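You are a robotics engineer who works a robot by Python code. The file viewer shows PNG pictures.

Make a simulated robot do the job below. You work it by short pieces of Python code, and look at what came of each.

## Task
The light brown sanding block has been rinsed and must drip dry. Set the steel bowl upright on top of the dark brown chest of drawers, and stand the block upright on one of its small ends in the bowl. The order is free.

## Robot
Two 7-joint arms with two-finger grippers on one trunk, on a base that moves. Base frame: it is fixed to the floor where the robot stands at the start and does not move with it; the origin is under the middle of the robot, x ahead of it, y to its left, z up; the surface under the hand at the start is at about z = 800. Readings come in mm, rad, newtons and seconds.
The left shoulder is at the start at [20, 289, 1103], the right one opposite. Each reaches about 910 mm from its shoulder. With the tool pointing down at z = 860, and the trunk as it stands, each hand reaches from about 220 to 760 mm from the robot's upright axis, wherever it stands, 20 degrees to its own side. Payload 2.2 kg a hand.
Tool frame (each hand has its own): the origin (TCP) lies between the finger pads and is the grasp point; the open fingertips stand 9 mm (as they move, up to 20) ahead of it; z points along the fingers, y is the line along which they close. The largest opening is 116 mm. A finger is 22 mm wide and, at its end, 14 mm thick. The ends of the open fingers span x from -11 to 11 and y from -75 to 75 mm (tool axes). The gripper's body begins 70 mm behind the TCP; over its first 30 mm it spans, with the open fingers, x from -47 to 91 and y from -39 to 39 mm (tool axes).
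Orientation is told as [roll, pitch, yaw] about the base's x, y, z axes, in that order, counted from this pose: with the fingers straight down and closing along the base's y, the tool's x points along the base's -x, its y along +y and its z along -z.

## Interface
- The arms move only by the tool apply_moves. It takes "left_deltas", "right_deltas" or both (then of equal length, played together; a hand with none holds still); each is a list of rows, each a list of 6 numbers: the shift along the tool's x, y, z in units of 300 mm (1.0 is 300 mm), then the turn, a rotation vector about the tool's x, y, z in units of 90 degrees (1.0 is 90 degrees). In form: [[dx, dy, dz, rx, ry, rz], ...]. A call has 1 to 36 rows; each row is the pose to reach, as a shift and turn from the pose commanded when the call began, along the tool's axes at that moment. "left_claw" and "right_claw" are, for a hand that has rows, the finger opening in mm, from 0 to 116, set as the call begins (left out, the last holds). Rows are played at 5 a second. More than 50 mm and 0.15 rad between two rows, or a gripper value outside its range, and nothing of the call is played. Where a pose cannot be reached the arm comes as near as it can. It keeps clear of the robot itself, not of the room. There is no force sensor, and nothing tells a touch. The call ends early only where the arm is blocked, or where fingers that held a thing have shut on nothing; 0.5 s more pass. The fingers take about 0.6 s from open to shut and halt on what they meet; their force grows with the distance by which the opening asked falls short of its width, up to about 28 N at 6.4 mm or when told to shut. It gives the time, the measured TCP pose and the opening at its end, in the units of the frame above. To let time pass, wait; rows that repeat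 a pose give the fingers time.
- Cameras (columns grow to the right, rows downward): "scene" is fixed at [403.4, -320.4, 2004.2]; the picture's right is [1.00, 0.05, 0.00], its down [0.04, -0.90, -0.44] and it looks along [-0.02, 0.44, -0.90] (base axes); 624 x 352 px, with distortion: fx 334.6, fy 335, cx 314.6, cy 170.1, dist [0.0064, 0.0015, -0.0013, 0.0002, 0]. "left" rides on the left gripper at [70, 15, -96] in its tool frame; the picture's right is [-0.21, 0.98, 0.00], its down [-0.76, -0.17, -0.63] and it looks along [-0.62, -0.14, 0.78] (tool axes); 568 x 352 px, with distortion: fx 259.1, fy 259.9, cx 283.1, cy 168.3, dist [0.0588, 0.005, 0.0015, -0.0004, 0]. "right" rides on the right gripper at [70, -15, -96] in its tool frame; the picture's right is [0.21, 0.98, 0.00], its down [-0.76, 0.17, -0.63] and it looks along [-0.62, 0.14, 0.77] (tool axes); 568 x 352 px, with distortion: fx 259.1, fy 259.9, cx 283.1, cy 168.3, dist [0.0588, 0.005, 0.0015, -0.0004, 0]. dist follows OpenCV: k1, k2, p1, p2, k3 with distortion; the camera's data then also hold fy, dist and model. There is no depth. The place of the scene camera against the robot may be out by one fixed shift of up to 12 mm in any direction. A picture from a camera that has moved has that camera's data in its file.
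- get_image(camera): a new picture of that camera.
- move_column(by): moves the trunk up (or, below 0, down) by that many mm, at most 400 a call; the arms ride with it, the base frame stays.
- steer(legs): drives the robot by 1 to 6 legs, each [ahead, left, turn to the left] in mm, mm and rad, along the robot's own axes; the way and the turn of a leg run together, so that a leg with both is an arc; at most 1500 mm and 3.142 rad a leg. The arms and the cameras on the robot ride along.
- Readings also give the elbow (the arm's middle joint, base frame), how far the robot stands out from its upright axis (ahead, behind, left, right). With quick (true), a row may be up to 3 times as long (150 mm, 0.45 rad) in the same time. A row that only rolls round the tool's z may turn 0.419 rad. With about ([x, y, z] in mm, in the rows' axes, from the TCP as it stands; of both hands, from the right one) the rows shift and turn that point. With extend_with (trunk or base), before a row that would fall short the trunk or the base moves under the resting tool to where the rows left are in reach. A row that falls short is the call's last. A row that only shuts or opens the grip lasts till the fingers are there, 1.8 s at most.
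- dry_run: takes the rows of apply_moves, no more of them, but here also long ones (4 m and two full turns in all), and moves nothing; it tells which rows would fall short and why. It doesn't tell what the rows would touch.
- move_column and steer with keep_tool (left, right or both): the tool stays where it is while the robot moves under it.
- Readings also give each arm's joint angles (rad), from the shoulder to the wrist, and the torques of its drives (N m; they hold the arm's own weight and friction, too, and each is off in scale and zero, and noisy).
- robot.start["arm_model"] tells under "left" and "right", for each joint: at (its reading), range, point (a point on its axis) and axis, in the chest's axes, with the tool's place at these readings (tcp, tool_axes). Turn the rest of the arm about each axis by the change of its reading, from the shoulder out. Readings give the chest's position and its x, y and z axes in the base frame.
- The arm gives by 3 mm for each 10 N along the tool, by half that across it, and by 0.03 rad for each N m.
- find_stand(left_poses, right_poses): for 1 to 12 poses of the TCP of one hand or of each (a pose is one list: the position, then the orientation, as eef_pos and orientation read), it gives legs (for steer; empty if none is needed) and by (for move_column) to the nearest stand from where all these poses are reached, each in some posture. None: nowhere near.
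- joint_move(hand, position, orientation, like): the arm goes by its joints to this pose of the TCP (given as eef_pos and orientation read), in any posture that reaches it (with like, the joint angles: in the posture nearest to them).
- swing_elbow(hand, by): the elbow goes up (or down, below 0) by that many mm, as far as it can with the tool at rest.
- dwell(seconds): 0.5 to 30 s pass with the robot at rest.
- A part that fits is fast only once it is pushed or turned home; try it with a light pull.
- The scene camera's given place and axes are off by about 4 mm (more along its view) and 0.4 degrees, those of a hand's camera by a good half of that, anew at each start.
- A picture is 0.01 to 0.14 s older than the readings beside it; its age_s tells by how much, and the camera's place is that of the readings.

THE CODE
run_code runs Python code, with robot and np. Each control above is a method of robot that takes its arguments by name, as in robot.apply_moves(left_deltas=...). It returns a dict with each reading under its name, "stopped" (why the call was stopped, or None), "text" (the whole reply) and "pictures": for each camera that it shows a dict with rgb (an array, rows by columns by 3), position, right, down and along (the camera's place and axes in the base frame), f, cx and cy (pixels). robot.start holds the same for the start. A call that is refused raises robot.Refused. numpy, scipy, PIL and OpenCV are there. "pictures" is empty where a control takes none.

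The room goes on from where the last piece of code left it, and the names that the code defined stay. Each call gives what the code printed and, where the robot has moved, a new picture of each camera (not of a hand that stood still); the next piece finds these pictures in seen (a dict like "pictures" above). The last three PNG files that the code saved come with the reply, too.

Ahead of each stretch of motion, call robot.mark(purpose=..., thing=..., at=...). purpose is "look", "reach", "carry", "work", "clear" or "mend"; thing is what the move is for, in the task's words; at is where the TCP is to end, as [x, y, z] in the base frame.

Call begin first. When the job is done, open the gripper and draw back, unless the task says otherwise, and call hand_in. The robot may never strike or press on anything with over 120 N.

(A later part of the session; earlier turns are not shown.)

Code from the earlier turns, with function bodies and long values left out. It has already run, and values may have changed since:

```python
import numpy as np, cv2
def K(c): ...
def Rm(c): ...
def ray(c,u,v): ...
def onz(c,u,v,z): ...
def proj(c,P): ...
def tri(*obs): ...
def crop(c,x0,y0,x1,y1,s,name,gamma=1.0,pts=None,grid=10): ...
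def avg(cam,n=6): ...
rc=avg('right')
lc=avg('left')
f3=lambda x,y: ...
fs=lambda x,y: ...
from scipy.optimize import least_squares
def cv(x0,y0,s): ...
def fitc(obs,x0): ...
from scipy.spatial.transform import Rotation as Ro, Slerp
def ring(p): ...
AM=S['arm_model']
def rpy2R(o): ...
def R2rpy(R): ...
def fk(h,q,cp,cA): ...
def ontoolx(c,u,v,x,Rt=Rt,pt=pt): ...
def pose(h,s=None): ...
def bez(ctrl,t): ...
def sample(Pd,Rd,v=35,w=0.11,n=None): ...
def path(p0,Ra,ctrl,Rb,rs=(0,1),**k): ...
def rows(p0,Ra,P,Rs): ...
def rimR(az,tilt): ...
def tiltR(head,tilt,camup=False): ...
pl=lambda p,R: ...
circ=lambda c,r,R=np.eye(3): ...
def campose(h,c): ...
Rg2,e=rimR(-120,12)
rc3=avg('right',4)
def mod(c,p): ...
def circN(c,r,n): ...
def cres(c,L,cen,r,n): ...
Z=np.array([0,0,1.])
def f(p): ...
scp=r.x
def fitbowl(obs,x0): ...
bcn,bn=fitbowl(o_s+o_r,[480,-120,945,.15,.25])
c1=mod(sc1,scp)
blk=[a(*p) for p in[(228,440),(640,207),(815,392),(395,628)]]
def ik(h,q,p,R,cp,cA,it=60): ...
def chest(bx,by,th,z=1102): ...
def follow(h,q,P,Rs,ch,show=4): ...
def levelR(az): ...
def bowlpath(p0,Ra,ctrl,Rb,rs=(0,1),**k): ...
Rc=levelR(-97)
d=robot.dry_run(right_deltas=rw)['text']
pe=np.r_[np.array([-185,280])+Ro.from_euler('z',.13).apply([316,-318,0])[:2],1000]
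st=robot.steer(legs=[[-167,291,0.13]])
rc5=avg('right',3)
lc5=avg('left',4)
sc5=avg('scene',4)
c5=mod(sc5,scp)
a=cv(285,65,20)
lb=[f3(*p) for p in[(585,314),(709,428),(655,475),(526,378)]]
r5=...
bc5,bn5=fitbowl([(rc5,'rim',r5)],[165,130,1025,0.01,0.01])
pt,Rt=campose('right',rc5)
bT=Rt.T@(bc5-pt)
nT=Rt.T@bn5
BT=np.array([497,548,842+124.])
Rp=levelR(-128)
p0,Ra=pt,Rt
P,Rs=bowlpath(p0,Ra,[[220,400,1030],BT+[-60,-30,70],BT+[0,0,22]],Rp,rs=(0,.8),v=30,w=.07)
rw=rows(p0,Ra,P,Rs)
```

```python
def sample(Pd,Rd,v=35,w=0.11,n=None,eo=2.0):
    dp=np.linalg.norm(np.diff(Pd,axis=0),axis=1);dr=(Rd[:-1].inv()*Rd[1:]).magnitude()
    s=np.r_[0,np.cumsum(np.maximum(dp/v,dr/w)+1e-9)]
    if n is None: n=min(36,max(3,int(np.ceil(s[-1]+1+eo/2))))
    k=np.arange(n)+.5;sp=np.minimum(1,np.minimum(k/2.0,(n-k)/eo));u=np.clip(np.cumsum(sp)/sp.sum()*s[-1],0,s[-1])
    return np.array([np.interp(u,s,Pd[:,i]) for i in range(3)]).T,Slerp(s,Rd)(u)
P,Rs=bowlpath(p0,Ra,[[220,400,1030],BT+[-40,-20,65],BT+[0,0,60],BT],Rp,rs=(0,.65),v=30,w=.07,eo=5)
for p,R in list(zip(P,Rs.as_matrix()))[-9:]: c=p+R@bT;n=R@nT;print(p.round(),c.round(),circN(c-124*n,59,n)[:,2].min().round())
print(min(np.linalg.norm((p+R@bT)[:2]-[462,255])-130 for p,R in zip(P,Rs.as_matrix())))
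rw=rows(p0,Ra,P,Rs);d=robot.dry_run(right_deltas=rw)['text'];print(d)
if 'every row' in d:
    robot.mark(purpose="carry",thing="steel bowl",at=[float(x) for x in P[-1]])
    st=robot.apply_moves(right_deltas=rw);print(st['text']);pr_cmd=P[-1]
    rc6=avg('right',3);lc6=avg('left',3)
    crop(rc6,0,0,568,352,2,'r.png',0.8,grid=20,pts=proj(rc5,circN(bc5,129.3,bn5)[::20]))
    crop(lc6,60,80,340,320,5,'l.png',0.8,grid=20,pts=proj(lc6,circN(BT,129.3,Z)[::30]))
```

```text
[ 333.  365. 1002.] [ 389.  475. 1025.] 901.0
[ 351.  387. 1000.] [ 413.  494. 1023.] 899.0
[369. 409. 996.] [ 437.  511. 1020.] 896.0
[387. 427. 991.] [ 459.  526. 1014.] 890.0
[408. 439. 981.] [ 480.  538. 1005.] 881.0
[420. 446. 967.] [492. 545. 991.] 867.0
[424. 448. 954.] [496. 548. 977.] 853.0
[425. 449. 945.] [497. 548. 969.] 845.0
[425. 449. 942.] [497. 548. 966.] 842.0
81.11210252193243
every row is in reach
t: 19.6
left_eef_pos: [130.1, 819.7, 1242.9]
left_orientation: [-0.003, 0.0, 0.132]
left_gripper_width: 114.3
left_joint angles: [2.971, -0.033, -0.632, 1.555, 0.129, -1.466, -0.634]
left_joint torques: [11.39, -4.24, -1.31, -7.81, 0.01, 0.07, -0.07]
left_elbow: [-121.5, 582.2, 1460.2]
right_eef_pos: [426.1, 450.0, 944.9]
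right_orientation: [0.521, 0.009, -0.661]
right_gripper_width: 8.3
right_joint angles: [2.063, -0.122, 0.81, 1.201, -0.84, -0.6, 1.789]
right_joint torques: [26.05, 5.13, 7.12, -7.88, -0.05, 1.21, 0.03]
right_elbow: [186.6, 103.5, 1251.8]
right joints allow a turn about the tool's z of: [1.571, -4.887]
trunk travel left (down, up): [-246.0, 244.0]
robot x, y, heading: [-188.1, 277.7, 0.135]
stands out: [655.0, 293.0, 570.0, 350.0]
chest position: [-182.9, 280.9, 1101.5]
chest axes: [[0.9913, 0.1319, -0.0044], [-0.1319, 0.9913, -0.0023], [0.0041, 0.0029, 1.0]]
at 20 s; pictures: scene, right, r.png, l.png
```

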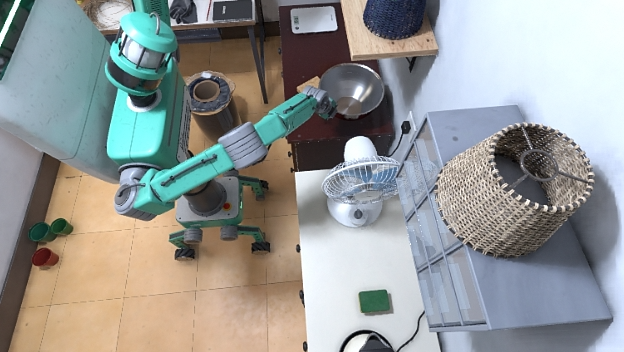

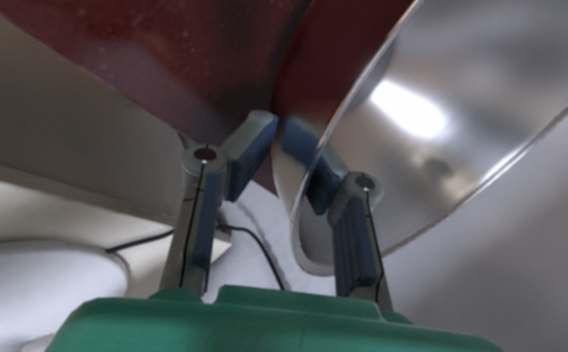

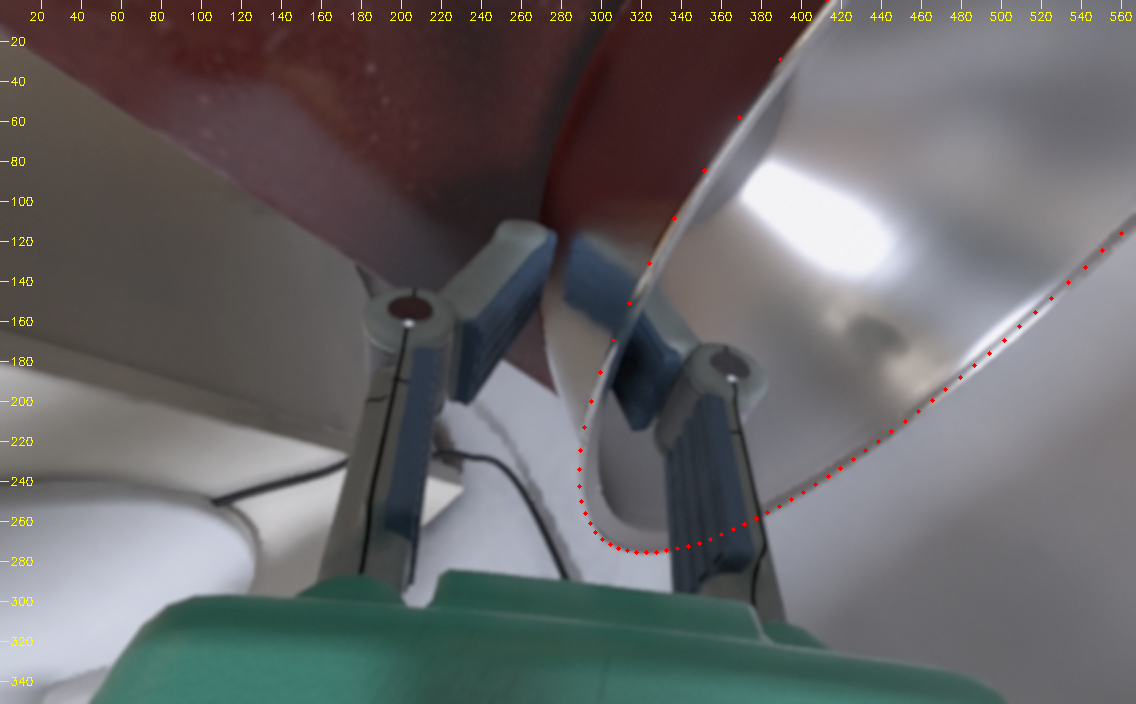

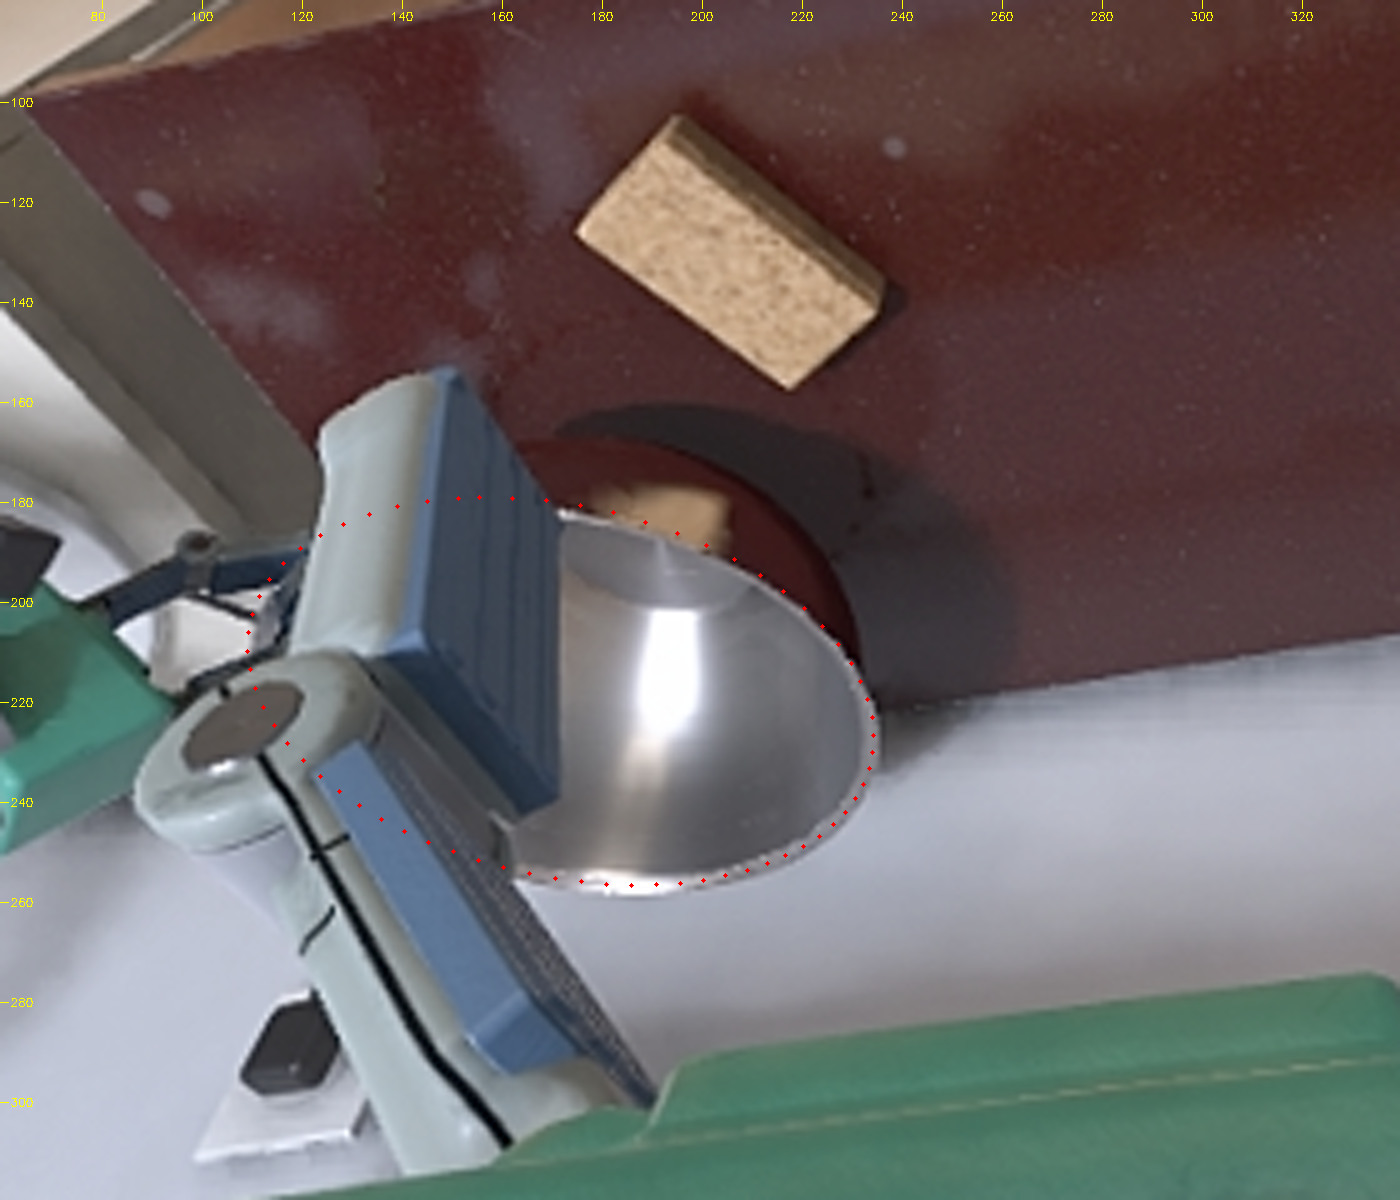

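```python
p0,Ra=pose('right')
robot.mark(purpose="carry",thing="steel bowl",at=[float(x) for x in p0+[0,0,-5]])
P=np.array([p0+[0,0,-2.5],p0+[0,0,-5]]);Rs=Ro.from_matrix([Ra,Ra])
st=robot.apply_moves(right_deltas=rows(p0,Ra,P,Rs));print([st[k] for k in('stopped','right_eef_pos','right_orientation','right_gripper_width','right_joint torques')])
rc7=avg('right',3)
crop(rc7,0,0,568,352,2,'r.png',0.8,grid=20,pts=proj(rc5,circN(bc5,129.3,bn5)[::20]))
```

```text
[None, [427.0, 450.6, 940.9], [0.526, 0.01, -0.662], 8.3, [25.55, 3.33, 6.48, -6.98, -0.01, 0.96, 0.12]]
at 20 s; pictures: scene, right, r.png
```

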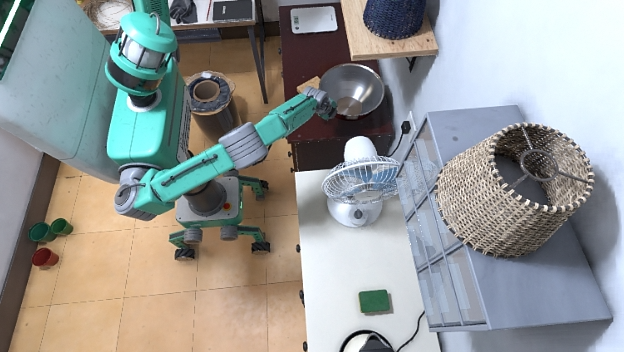

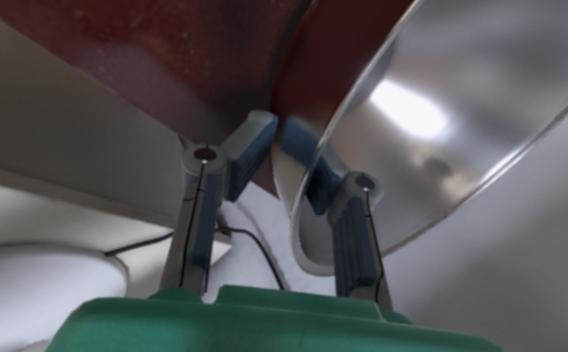

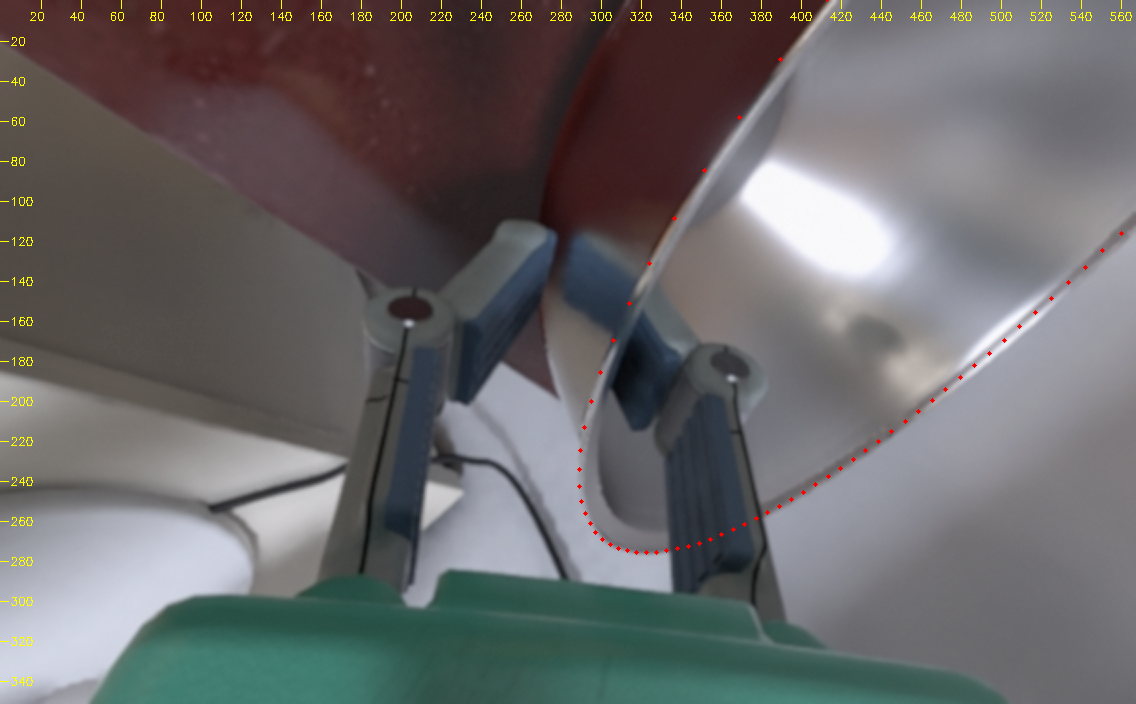

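```python
p0,Ra=pose('right')
rest=np.array([200,110,1110.])
robot.mark(purpose="clear",thing="steel bowl",at=[float(x) for x in rest])
_,e2=rimR(-128,0);up=np.cos(.22)*Z+np.sin(.22)*e2
p1=p0+[0,0,-2]
P,Rs=path(p1,Ra,[p1+90*up,p1+190*up,rest],tiltR(0,0),rs=(.25,1),v=32,w=.09)
P=np.r_[[p1]*4,P];Rs=Ro.from_matrix(np.r_[[Ra]*4,Rs.as_matrix()])
print(P.round())
rw=rows(p0,Ra,P,Rs);d=robot.dry_run(right_deltas=rw)['text'];print(d)
if 'every row' in d:
    st=robot.apply_moves(right_deltas=rw,right_claw=55);print(st['text'])
    lc8=avg('left',4);sc8=mod(avg('scene',4),scp);rc8=avg('right',3)
    crop(lc8,140,90,280,270,7,'l.png',0.8,grid=10,pts=proj(lc8,circN(BT,129.3,Z)[::30]))
    crop(sc8,285,50,400,140,11,'s.png',0.8,grid=10,pts=proj(sc8,circN(BT,129.3,Z)[::30]))
```

```text
[[ 427.  451.  939.]
 [ 427.  451.  939.]
 [ 427.  451.  939.]
 [ 427.  451.  939.]
 [ 426.  449.  947.]
 [ 422.  445.  970.]
 [ 416.  436. 1000.]
 [ 409.  426. 1022.]
 [ 400.  413. 1041.]
 [ 388.  396. 1058.]
 [ 373.  373. 1074.]
 [ 357.  348. 1086.]
 [ 340.  323. 1094.]
 [ 323.  297. 1101.]
 [ 305.  270. 1105.]
 [ 288.  244. 1108.]
 [ 270.  217. 1110.]
 [ 253.  190. 1111.]
 [ 235.  164. 1111.]
 [ 218.  137. 1111.]
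 [ 204.  117. 1110.]
 [ 200.  110. 1110.]]
every row is in reach
t: 25.1
left_eef_pos: [131.0, 816.6, 1244.2]
left_orientation: [-0.003, 0.0, 0.132]
left_gripper_width: 114.3
left_joint angles: [2.965, -0.028, -0.632, 1.553, 0.129, -1.463, -0.635]
left_joint torques: [11.19, -5.06, -1.31, -8.18, -0.03, 0.09, -0.09]
left_elbow: [-119.7, 584.0, 1459.3]
right_eef_pos: [198.8, 110.2, 1109.7]
right_orientation: [0.0, -0.002, -0.002]
right_gripper_width: 53.5
right_joint angles: [2.669, 0.682, 0.939, 2.093, -0.798, -1.382, 1.196]
right_joint torques: [13.25, -5.32, 6.29, -5.97, 0.18, -0.34, 0.04]
right_elbow: [47.0, -192.1, 1363.0]
right joints allow a turn about the tool's z of: [2.094, -4.538]
trunk travel left (down, up): [-246.0, 244.0]
robot x, y, heading: [-188.2, 277.7, 0.135]
stands out: [441.0, 293.0, 569.0, 579.0]
chest position: [-184.6, 278.3, 1102.5]
chest axes: [[0.9913, 0.1319, -0.0029], [-0.1319, 0.9913, 0.0], [0.0028, 0.0004, 1.0]]
at 25 s; pictures: scene, right, l.png, s.png
```

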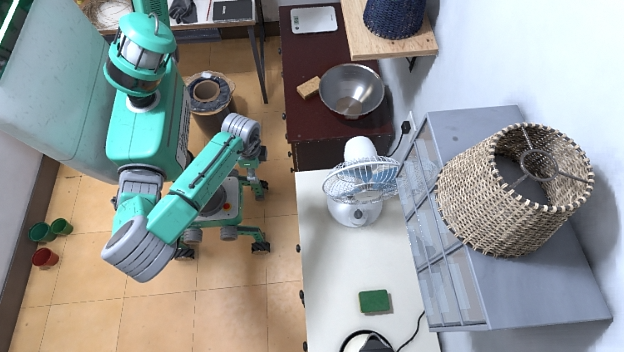

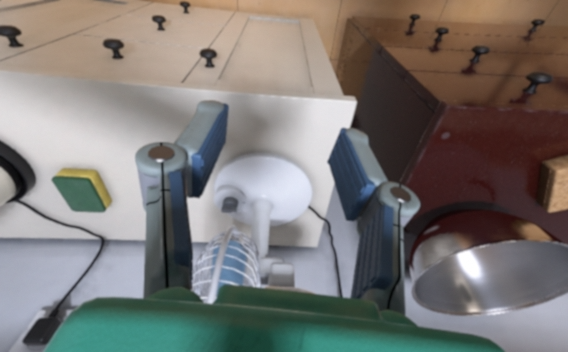

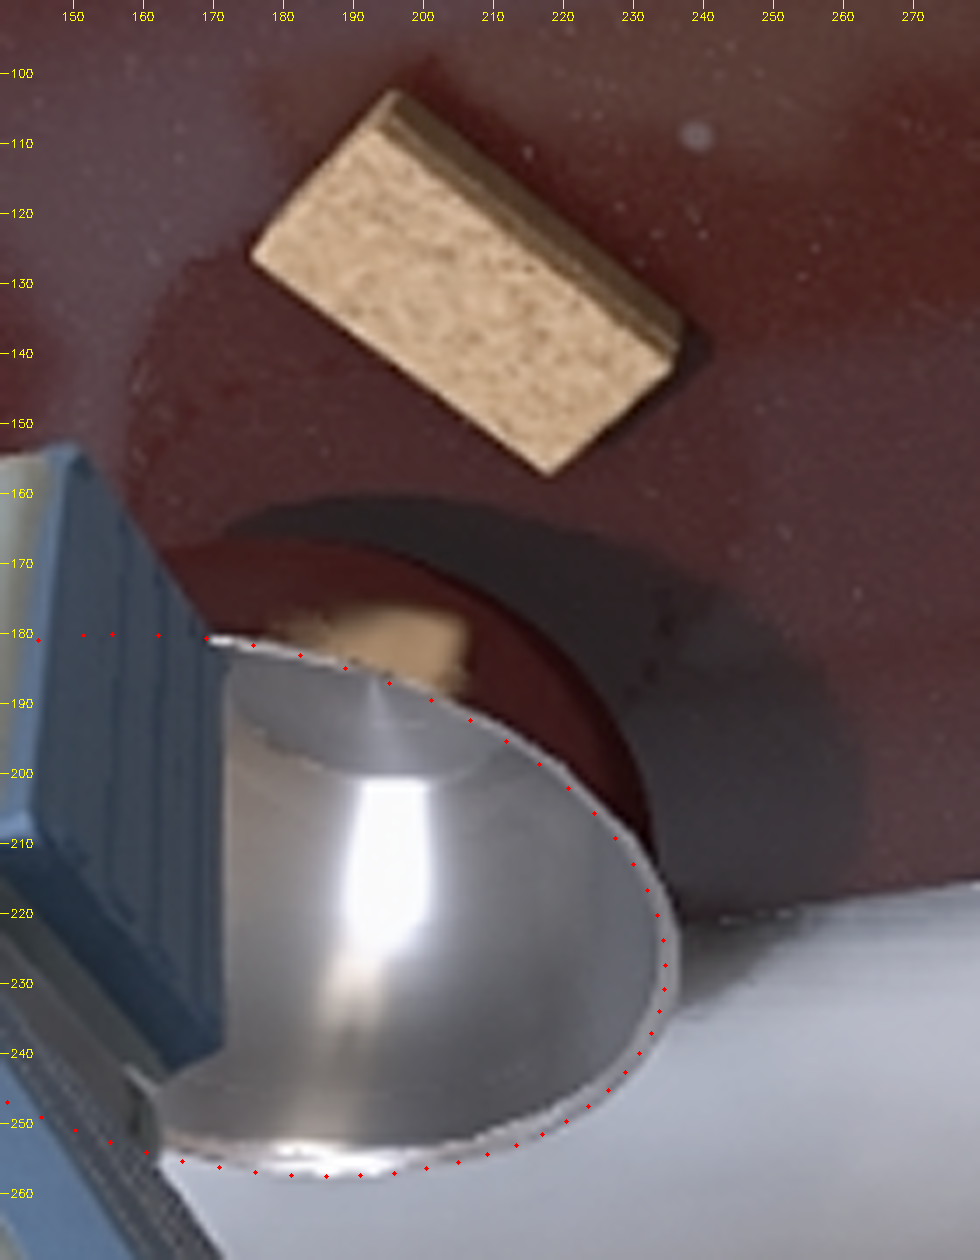

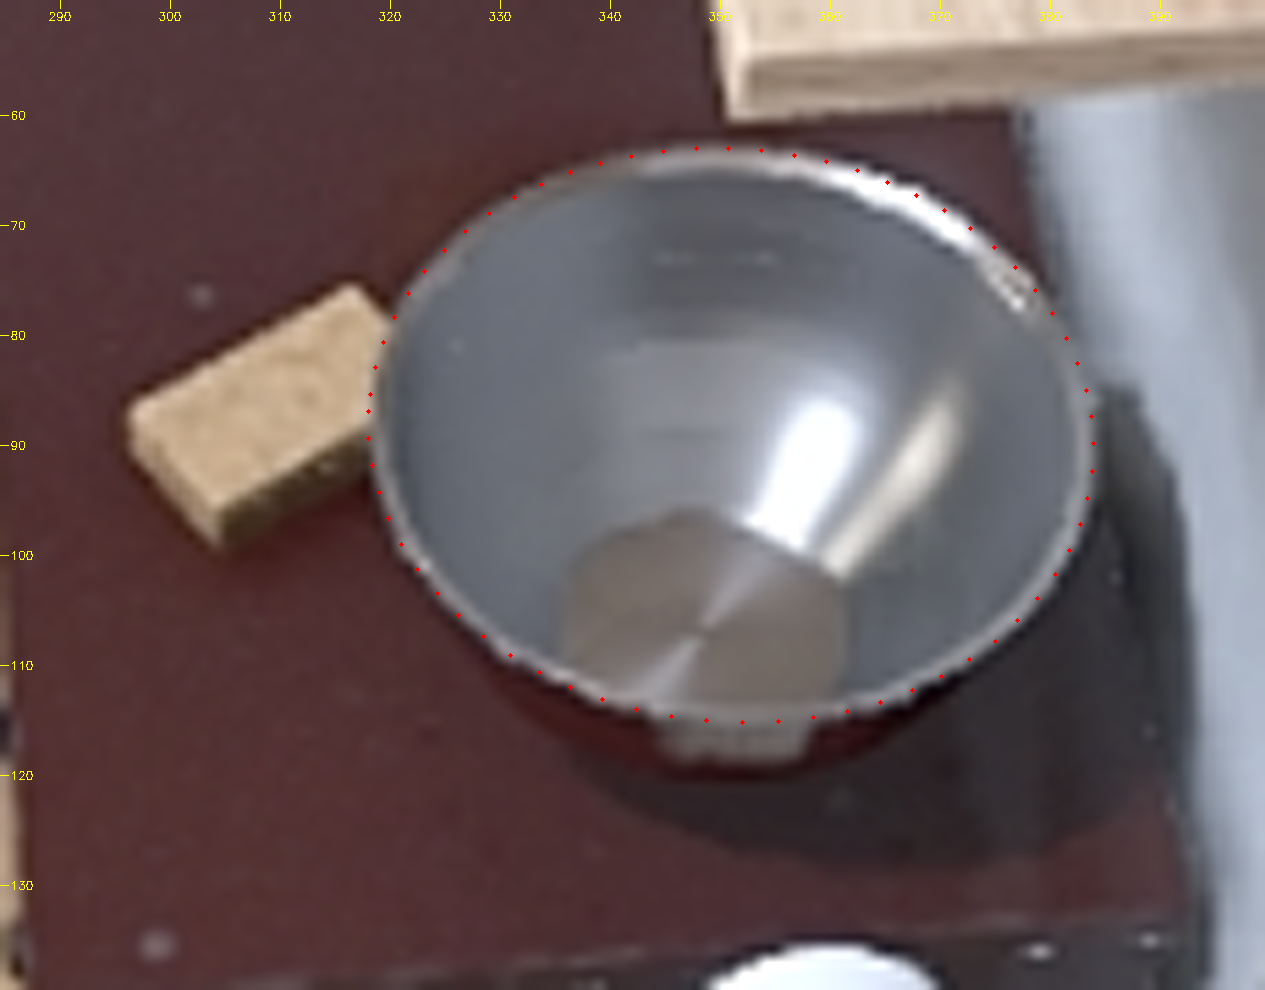

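```python
a=cv(140,90,7);s_=cv(285,50,11)
def box(p):
    u=np.array([np.cos(p[2]),np.sin(p[2]),0]);v=np.array([-u[1],u[0],0]);c=np.array([p[0],p[1],842.])
    return lambda i,j,k:c+i*p[3]/2*u+j*p[4]/2*v+k*p[5]*Z
ob=[(lc8,a(381,116),(-1,1,1)),(lc8,a(675,366),(1,1,1)),(lc8,a(549,477),(1,-1,1)),(lc8,a(249,256),(-1,-1,1)),(lc8,a(397,89),(-1,1,0)),(lc8,a(684,324),(1,1,0))]
def f(p):
    B=box(p);return np.concatenate([proj(c,B(*k))[0]-q for c,q,k in ob])
r=least_squares(f,[332,637,.66,110,63,27]);bp=r.x;print(bp,np.degrees(bp[2]),r.fun)
BC,BN=fitbowl([(lc8,'rim',[a(*p) for p in[(215,634),(400,675),(550,755),(645,855),(682,960),(650,1060),(550,1138),(400,1174),(250,1173)]]),(sc8,'rim',[s_(*p) for p in[(720,145),(540,180),(410,290),(369,420),(420,570),(560,682),(740,723),(930,682),(1060,560),(1097,430),(1040,290),(900,188)]]),(sc8,'c',s_(701,630))],[497,548,966,.001,.001])
hd=np.degrees(bp[2]);u=np.array([np.cos(bp[2]),np.sin(bp[2]),0])
Rb=tiltR(hd,50);gb=np.r_[bp[:2],867.]-(bp[3]/2-19)*u;preb=gb-70*Rb[:,2];print(gb,preb)
p0,Ra=pose('left')
P,Rs=path(p0,Ra,[[150,760,1130],preb-110*Rb[:,2],preb],Rb,rs=(0,.85),v=32,w=.09,eo=3);print(P.round())
rw=rows(p0,Ra,P,Rs);print(robot.dry_run(left_deltas=rw)['text'])
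# whole later chain, coarse
for hp in(120,140):
    Rq=tiltR(hp+180,40,True);gq=np.r_[BC[:2],936.]
    P2,R2=path(gb,Rb,[gb+[-30,10,260],gq+[-30,30,250],gq],Rq,rs=(.12,.7),n=18)
    PP=np.r_[P[1::2],[gb],P2];RR=Ro.from_matrix(np.r_[Rs.as_matrix()[1::2],[Rb],R2.as_matrix()])
    print(hp,robot.dry_run(left_deltas=rows(p0,Ra,PP,RR))['text'])
```

```text
[336.162 637.682   0.657 109.199  63.879  21.204] 37.65004509742692 [-0.346  0.588  0.266 -0.377 -0.366 -0.254  0.032 -0.114  0.136 -0.265
  0.297  0.384]
rim c [498.06  551.546 964.231] n [-0.009  0.004  1.   ] tilt 0.551850602293745 az 157.7407532949321 bottom [499.143 551.103 842.737] low 839.668373232463 res [-0.3  0.   0.1  0.2  0.7  0.6  0.6  0.2  0.5  0.   0.3  0.1  0.2  0.3
  0.5  0.6  0.5 -0.1  0.2 -0.1 -0.5  0.7 -0.6]
[307.976 615.936 867.   ] [265.519 583.181 911.995]
[[ 132.  813. 1238.]
 [ 136.  801. 1218.]
 [ 141.  783. 1193.]
 [ 147.  763. 1170.]
 [ 153.  743. 1147.]
 [ 159.  721. 1125.]
 [ 166.  700. 1103.]
 [ 173.  678. 1081.]
 [ 181.  657. 1060.]
 [ 190.  637. 1038.]
 [ 200.  617. 1015.]
 [ 211.  599.  992.]
 [ 224.  585.  969.]
 [ 237.  577.  948.]
 [ 253.  577.  927.]
 [ 262.  581.  915.]
 [ 266.  583.  912.]]
left hand would fall short: row 6, 7, 8, 9, 10, 11, 12, 13, 14, 15, 16, 17 (row 6: the arm would meet the robot's body; short by 32.0 mm and 0.07 rad; another posture of the arm reaches the last pose; with extend_with the robot looks for a place from which the rows are in reach)
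120 left hand would fall short: row 3, 4, 5, 6, 7, 8, 9, 10, 11, 12, 13, 14, 15 (row 3: the arm would meet the robot's body; short by 31.0 mm and 0.07 rad; another posture of the arm reaches the last pose; with extend_with the robot looks for a place from which the rows are in reach)
140 left hand would fall short: row 3, 4, 5, 6, 7, 8, 9, 10, 11, 12, 13, 14, 15, 16, 17, 18 (row 3: the arm would meet the robot's body; short by 31.0 mm and 0.07 rad; another posture of the arm reaches the last pose; with extend_with the robot looks for a place from which the rows are in reach)
at 25 s; pictures: scene
```

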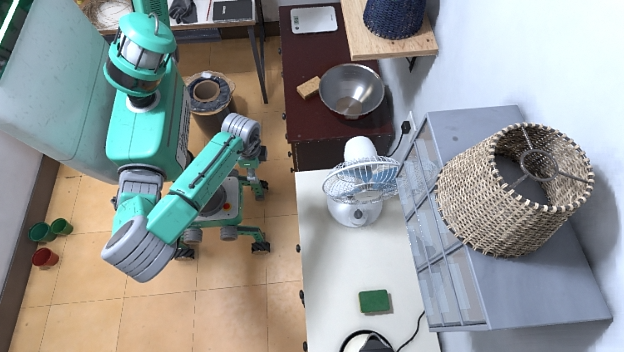

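```python
ch=(np.array(st['chest position']),np.array(st['chest axes']));ql=np.array(st['left_joint angles'])
for name,ctrl,rs_ in[('down first',[[170,830,1000],preb-60*Rb[:,2]+[0,60,0],preb],(0,.9)),('fwd',[[300,800,1150],preb+[0,0,110],preb],(0,.9)),('fwd late',[[300,800,1100],preb+[0,30,90],preb],(.3,1)),('early',[[250,850,1050],preb+[0,60,70],preb],(0,.5)),('line',[preb],(0,1))]:
    P,Rs=path(p0,Ra,ctrl,Rb,rs=rs_,v=32,w=.09,eo=3)
    print(name,len(P),robot.dry_run(left_deltas=rows(p0,Ra,P,Rs))['text'])
rg=np.array(AM['left']['range'])
def ikj(p,R,j,val,q0):
    def f(q):
        p1,R1,_=fk('left',q,*ch);return np.r_[(p-p1)/300,Ro.from_matrix(R@R1.T).as_rotvec(),q[j]-val]
    r=least_squares(f,np.clip(q0,rg[:,0]+1e-3,rg[:,1]-1e-3),bounds=(rg[:,0],rg[:,1]));return r.x,r.cost
q=np.array([2.5,-.2,.2,2.1,1.1,.6,-.2])
for v in (.2,0,-.2,-.4,-.6,-.8,-1.0):
    q,c=ikj(preb,Rb,2,v,q);print(q,round(c,6),fk('left',q,*ch)[2][3].round())
```

```text
down first 18 every row is in reach
fwd 17 left hand would fall short: row 11 (row 11: the arm would meet the robot's body; short by 11.0 mm and 0.017 rad; another posture of the arm reaches the last pose; with extend_with the robot looks for a place from which the rows are in reach)
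fwd late 19 left hand would fall short: row 14 (row 14: the arm would meet the robot's body; short by 24.0 mm and 0.087 rad; another posture of the arm reaches the last pose; with extend_with the robot looks for a place from which the rows are in reach)
early 20 every row is in reach
line 16 every row is in reach
[ 2.534 -0.378  0.2    2.251  0.998  0.601 -0.091] 0.0 [  28.  453. 1362.]
[ 2.524 -0.401  0.081  2.253  0.747  0.503  0.116] 0.007672 [  31.  449. 1358.]
[ 2.501 -0.401 -0.04   2.261  0.396  0.464  0.405] 0.031825 [  37.  453. 1354.]
[ 2.47  -0.401 -0.169  2.274  0.004  0.496  0.732] 0.071006 [  44.  458. 1349.]
[ 2.425 -0.401 -0.308  2.29  -0.317  0.602  0.99 ] 0.123425 [  55.  463. 1340.]
[ 2.361 -0.401 -0.459  2.31  -0.535  0.766  1.148] 0.186956 [  69.  469. 1326.]
[ 2.272 -0.401 -0.625  2.332 -0.674  0.972  1.235] 0.258929 [  86.  476. 1305.]
at 25 s; pictures: scene
```

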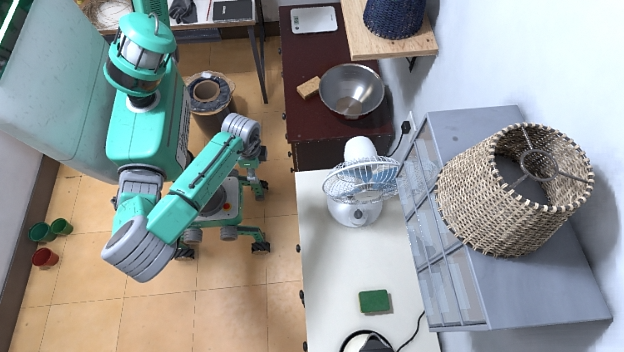

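```python
P,Rs=path(p0,Ra,[[195,740,1020],preb],Rb,rs=(0,.95),v=30,w=.09,eo=3);print(P.round())
rw=rows(p0,Ra,P,Rs);print(robot.dry_run(left_deltas=rw)['text'])
for hp in(110,130,150):
    Rq=tiltR(hp+180,40,True);gq=np.r_[BC[:2],936.]
    P2,R2=path(gb,Rb,[gb+[-30,10,260],gq+[-30,30,250],gq],Rq,rs=(.12,.7),n=35-len(P))
    PP=np.r_[P,[gb],P2];RR=Ro.from_matrix(np.r_[Rs.as_matrix(),[Rb],R2.as_matrix()])
    print(hp,robot.dry_run(left_deltas=rows(p0,Ra,PP,RR))['text'])
```

```text
[[ 133.  814. 1237.]
 [ 139.  807. 1217.]
 [ 147.  796. 1190.]
 [ 155.  785. 1164.]
 [ 164.  772. 1138.]
 [ 173.  759. 1112.]
 [ 182.  745. 1088.]
 [ 191.  730. 1063.]
 [ 200.  714. 1040.]
 [ 210.  696. 1018.]
 [ 220.  678.  996.]
 [ 230.  659.  975.]
 [ 240.  638.  956.]
 [ 250.  617.  937.]
 [ 259.  598.  923.]
 [ 264.  587.  915.]
 [ 266.  583.  912.]]
every row is in reach
110 every row is in reach
130 every row is in reach
150 every row is in reach
at 25 s; pictures: scene
```

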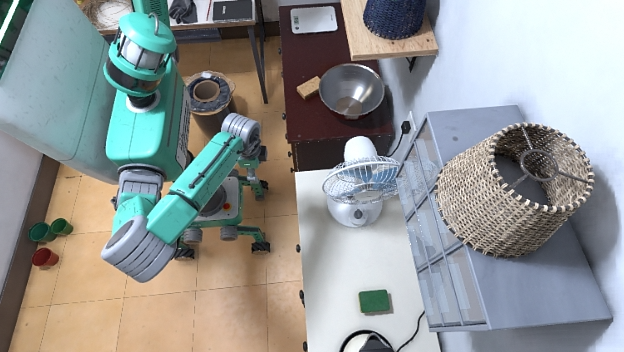

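```python
robot.mark(purpose="reach",thing="light brown sanding block",at=[float(x) for x in gb])
st=robot.apply_moves(left_deltas=rw,left_claw=92);print(st['text'])
lc9=avg('left',4);B=box(bp)
crop(lc9,0,0,568,352,3,'l.png',0.8,grid=20,pts=proj(lc9,[B(i,j,k) for i in(-1,1) for j in(-1,1) for k in(0,1)]))
```

```text
t: 29.6
left_eef_pos: [264.1, 585.4, 911.3]
left_orientation: [0.002, -0.873, 0.656]
left_gripper_width: 90.5
left_joint angles: [2.477, -0.141, 0.323, 2.269, 1.044, 0.834, -0.286]
left_joint torques: [16.98, 3.97, 0.38, -3.26, -0.16, 0.95, -0.13]
left_elbow: [44.3, 538.7, 1365.7]
right_eef_pos: [198.0, 108.6, 1109.3]
right_orientation: [0.0, -0.002, -0.002]
right_gripper_width: 53.5
right_joint angles: [2.669, 0.681, 0.939, 2.093, -0.796, -1.382, 1.197]
right_joint torques: [13.63, -4.35, 6.47, -5.67, 0.12, -0.22, 0.05]
right_elbow: [50.4, -192.7, 1360.9]
left joints allow a turn about the tool's z of: [0.524, -4.363]
trunk travel left (down, up): [-246.0, 244.0]
robot x, y, heading: [-188.1, 277.7, 0.135]
stands out: [534.0, 293.0, 352.0, 580.0]
chest position: [-184.0, 276.9, 1103.0]
chest axes: [[0.9913, 0.1319, -0.0034], [-0.1319, 0.9913, 0.0012], [0.0035, -0.0008, 1.0]]
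at 30 s; pictures: scene, left, l.png
```

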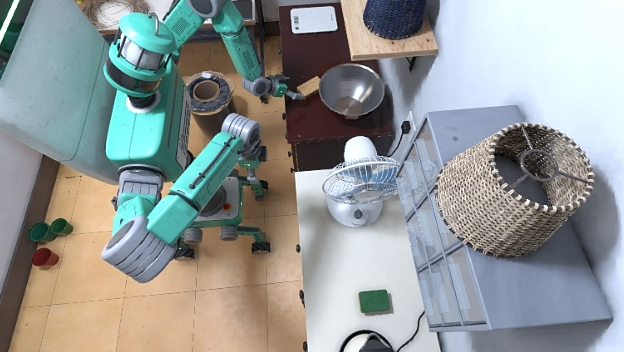

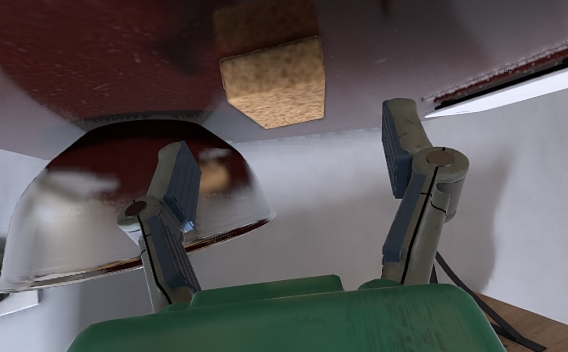

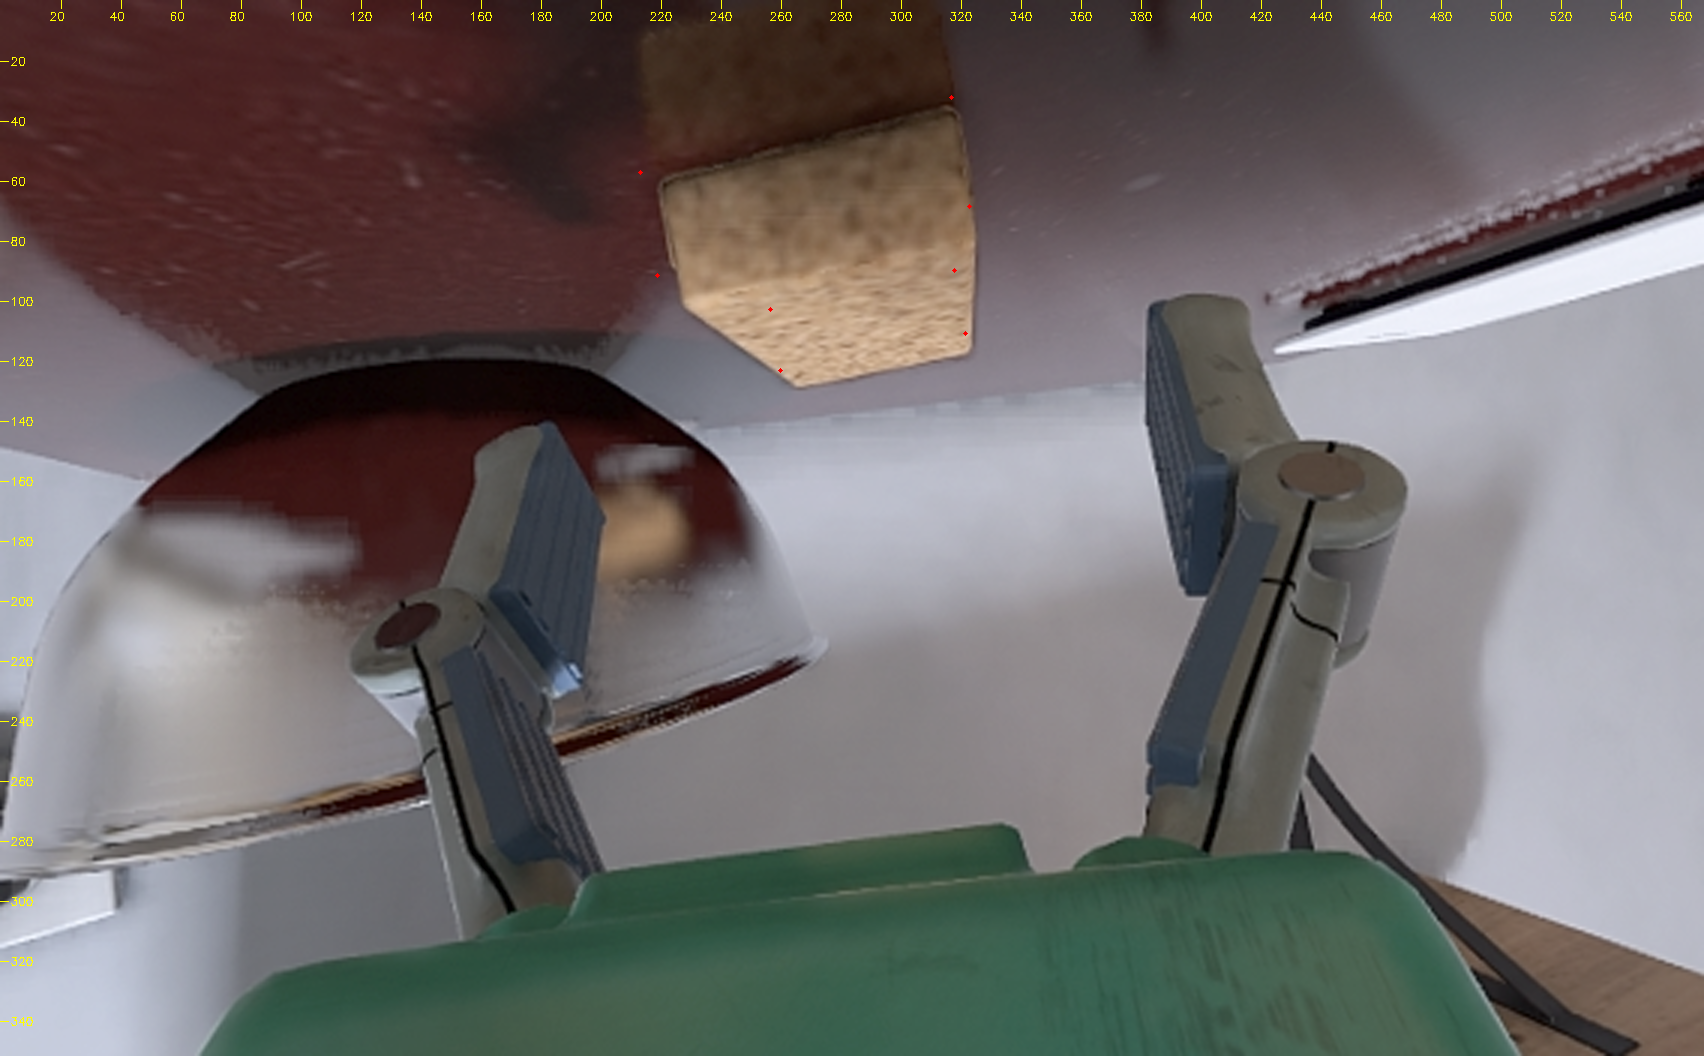

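```python
def box(p):
    u=np.array([np.cos(p[2]),np.sin(p[2]),0]);v=np.array([-u[1],u[0],0]);c=np.array([p[0],p[1],p[6]])
    return lambda i,j,k:c+i*p[3]/2*u+j*p[4]/2*v+k*p[5]*Z
ob9=[(f3(657,177),(-1,-1,0)),(f3(958,102),(-1,1,0)),(f3(977,238),(-1,1,1)),(f3(682,304),(-1,-1,1)),(f3(795,388),(1,-1,1)),(f3(972,353),(1,1,1))]
a20=cv(285,65,20)
obs_=[(blk[0],(-1,1,1)),(blk[1],(1,1,1)),(blk[2],(1,-1,1)),(blk[3],(-1,-1,1)),(a20(400,703),(-1,-1,0))]
def f(p):
    B=box(p)
    return np.concatenate([proj(lc9,B(*k))[0]-q for q,k in ob9]+[proj(c,B(*k)+p[7:10])[0]-q for c,q,k in ob]+[proj(c1,B(*k)+p[10:13])[0]-q for q,k in obs_]+[p[7:13]/6])
r=least_squares(f,np.r_[bp,842,np.zeros(6)]);bq=r.x;print(bq,np.degrees(bq[2]),r.fun)
pl9,Rl9=campose('left',lc9);print(pl9)
for n,p,x in[('pin',(1322,475),13),('pin2',(407,624),13),('tip',(1148,303),11),('tip2',(553,423),11),('tip2far',(605,517),-11),('top',(1192,466),11),('top2',(524,592),11)]:
    print(n,ontoolx(lc9,*f3(*p),x,Rl9,pl9))
B=box(bq);crop(lc9,200,15,345,140,8,'l.png',0.8,pts=proj(lc9,[B(i,j,k) for i in(-1,1) for j in(-1,1) for k in(0,1)]))
crop(avg('scene',3),220,50,340,130,10,'s.png',0.8)
```

```text
[333.254 638.747   0.661 108.738  60.544  25.997 844.252   0.169   1.067
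  -1.254  -0.747  -1.943  -1.146] 37.88458036198874 [ 0.353 -0.306 -0.346  0.422  0.741  0.314 -0.688 -0.01  -0.09  -0.423
 -0.057 -0.425 -1.018  1.185  0.048  0.249  0.267 -0.235  0.237 -0.238
  0.128 -0.774  0.391 -0.22   0.349 -0.031  0.295  0.279 -0.357 -0.125
 -0.061 -0.244 -0.122 -0.137  0.028  0.178 -0.209 -0.124 -0.324 -0.191]
[262.284 587.582 912.036]
pin [ 13.     50.922 -32.249]
pin2 [ 13.    -51.119 -32.223]
tip [11.    47.378 13.854]
tip2 [ 11.    -48.283  12.952]
tip2far [-11.    -49.326  14.74 ]
top [ 11.     41.054 -25.145]
top2 [ 11.    -39.104 -27.749]
at 30 s; pictures: l.png, s.png
```

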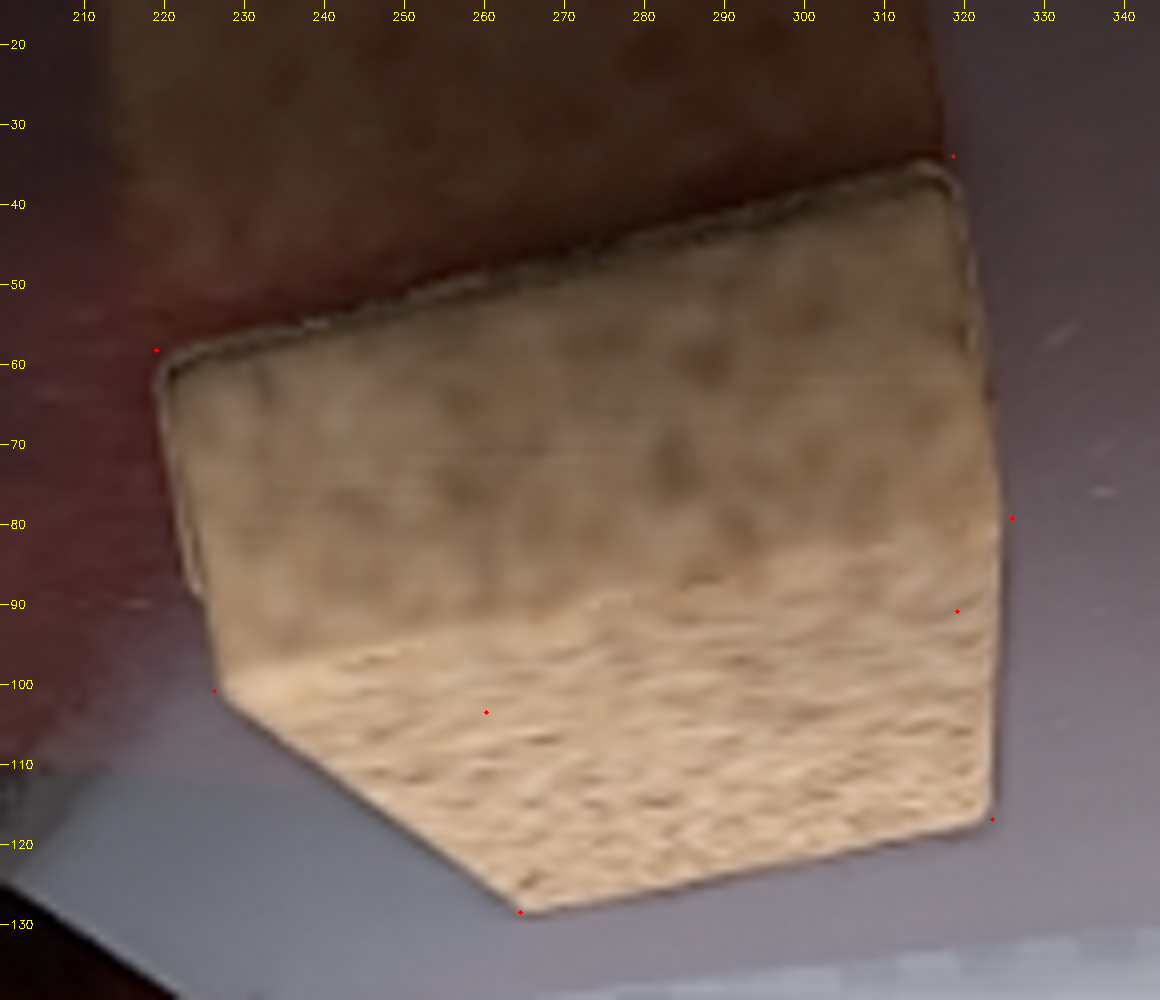

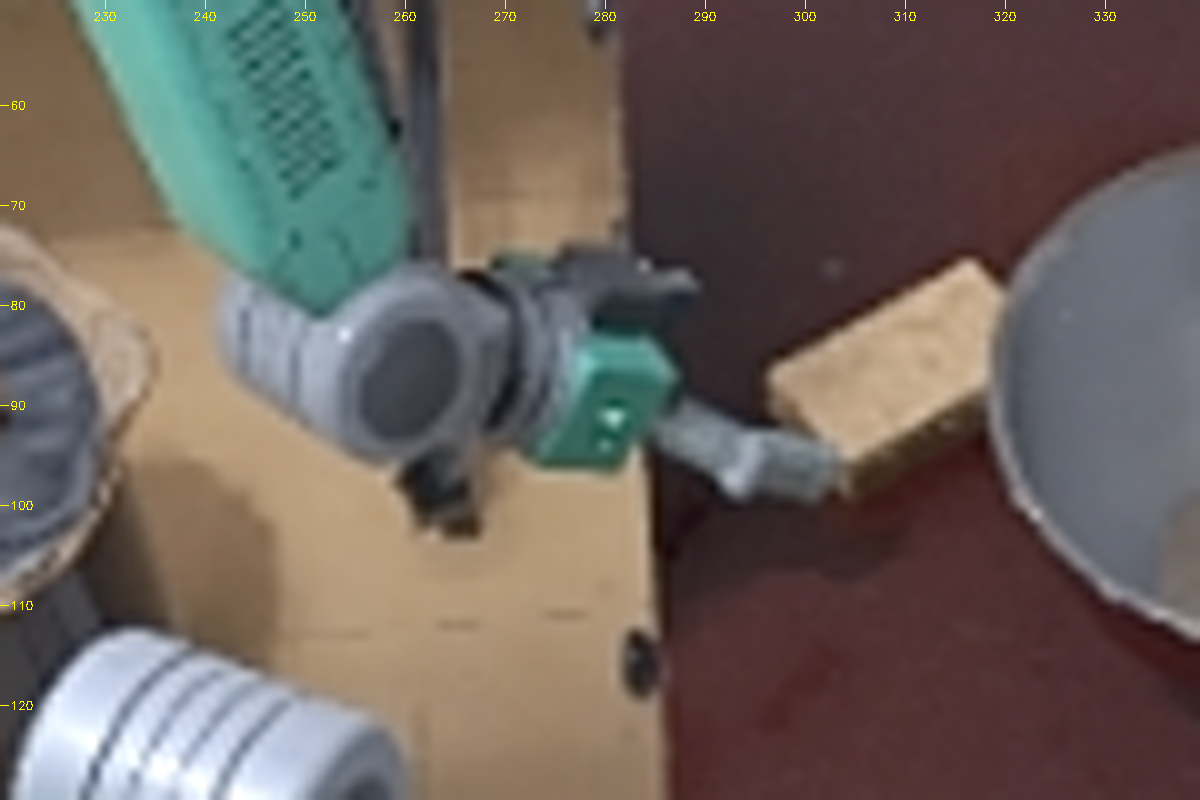

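```python
hd=np.degrees(bq[2]);u=np.array([np.cos(bq[2]),np.sin(bq[2]),0]);v_=np.array([-u[1],u[0],0])
Rb2=tiltR(hd,50);gb=np.r_[bq[:2],bq[6]+24.5]-(bq[3]/2-18)*u
P,Rs=path(pl9,Rb,[gb],Rb2,v=18,eo=3)
robot.mark(purpose="reach",thing="light brown sanding block",at=[float(x) for x in gb])
st=robot.apply_moves(left_deltas=rows(pl9,Rb,P,Rs));print(st['stopped'],st['left_eef_pos'],gb,st['left_joint torques'])
if st['stopped'] is None:
    lc10a=avg('left',2)
    st=robot.apply_moves(left_deltas=[[0]*6],left_claw=0);print(st['text'])
lc10=avg('left',4)
crop(lc10,0,0,568,352,3,'l.png',0.8,grid=20,pts=proj(lc10,[B(i,j,k) for i in(-1,1) for j in(-1,1) for k in(0,1)]))
```

```text
None [306.2, 613.8, 870.0] [304.55  616.414 868.752] [18.45, 2.31, 0.21, -3.25, -0.25, 1.07, -0.08]
t: 32.4
left_eef_pos: [306.4, 614.1, 869.7]
left_orientation: [0.007, -0.872, 0.652]
left_gripper_width: 58.9
left_joint angles: [2.316, -0.11, 0.229, 2.119, 0.939, 0.817, -0.283]
left_joint torques: [18.02, 2.88, 0.26, -2.71, -0.22, 0.91, -0.08]
left_elbow: [84.9, 557.8, 1325.3]
right_eef_pos: [198.0, 108.4, 1109.3]
right_orientation: [0.0, -0.002, -0.002]
right_gripper_width: 53.5
right_joint angles: [2.669, 0.681, 0.939, 2.093, -0.796, -1.382, 1.197]
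right_joint torques: [13.18, -5.44, 6.61, -5.63, 0.15, -0.25, 0.06]
right_elbow: [50.4, -192.7, 1360.9]
left joints allow a turn about the tool's z of: [0.524, -5.061]
trunk travel left (down, up): [-246.0, 244.0]
robot x, y, heading: [-188.1, 277.7, 0.135]
stands out: [574.0, 293.0, 351.0, 580.0]
chest position: [-183.8, 276.9, 1103.0]
chest axes: [[0.9913, 0.1319, -0.0035], [-0.1319, 0.9913, 0.0012], [0.0036, -0.0007, 1.0]]
at 32 s; pictures: scene, left, l.png
```

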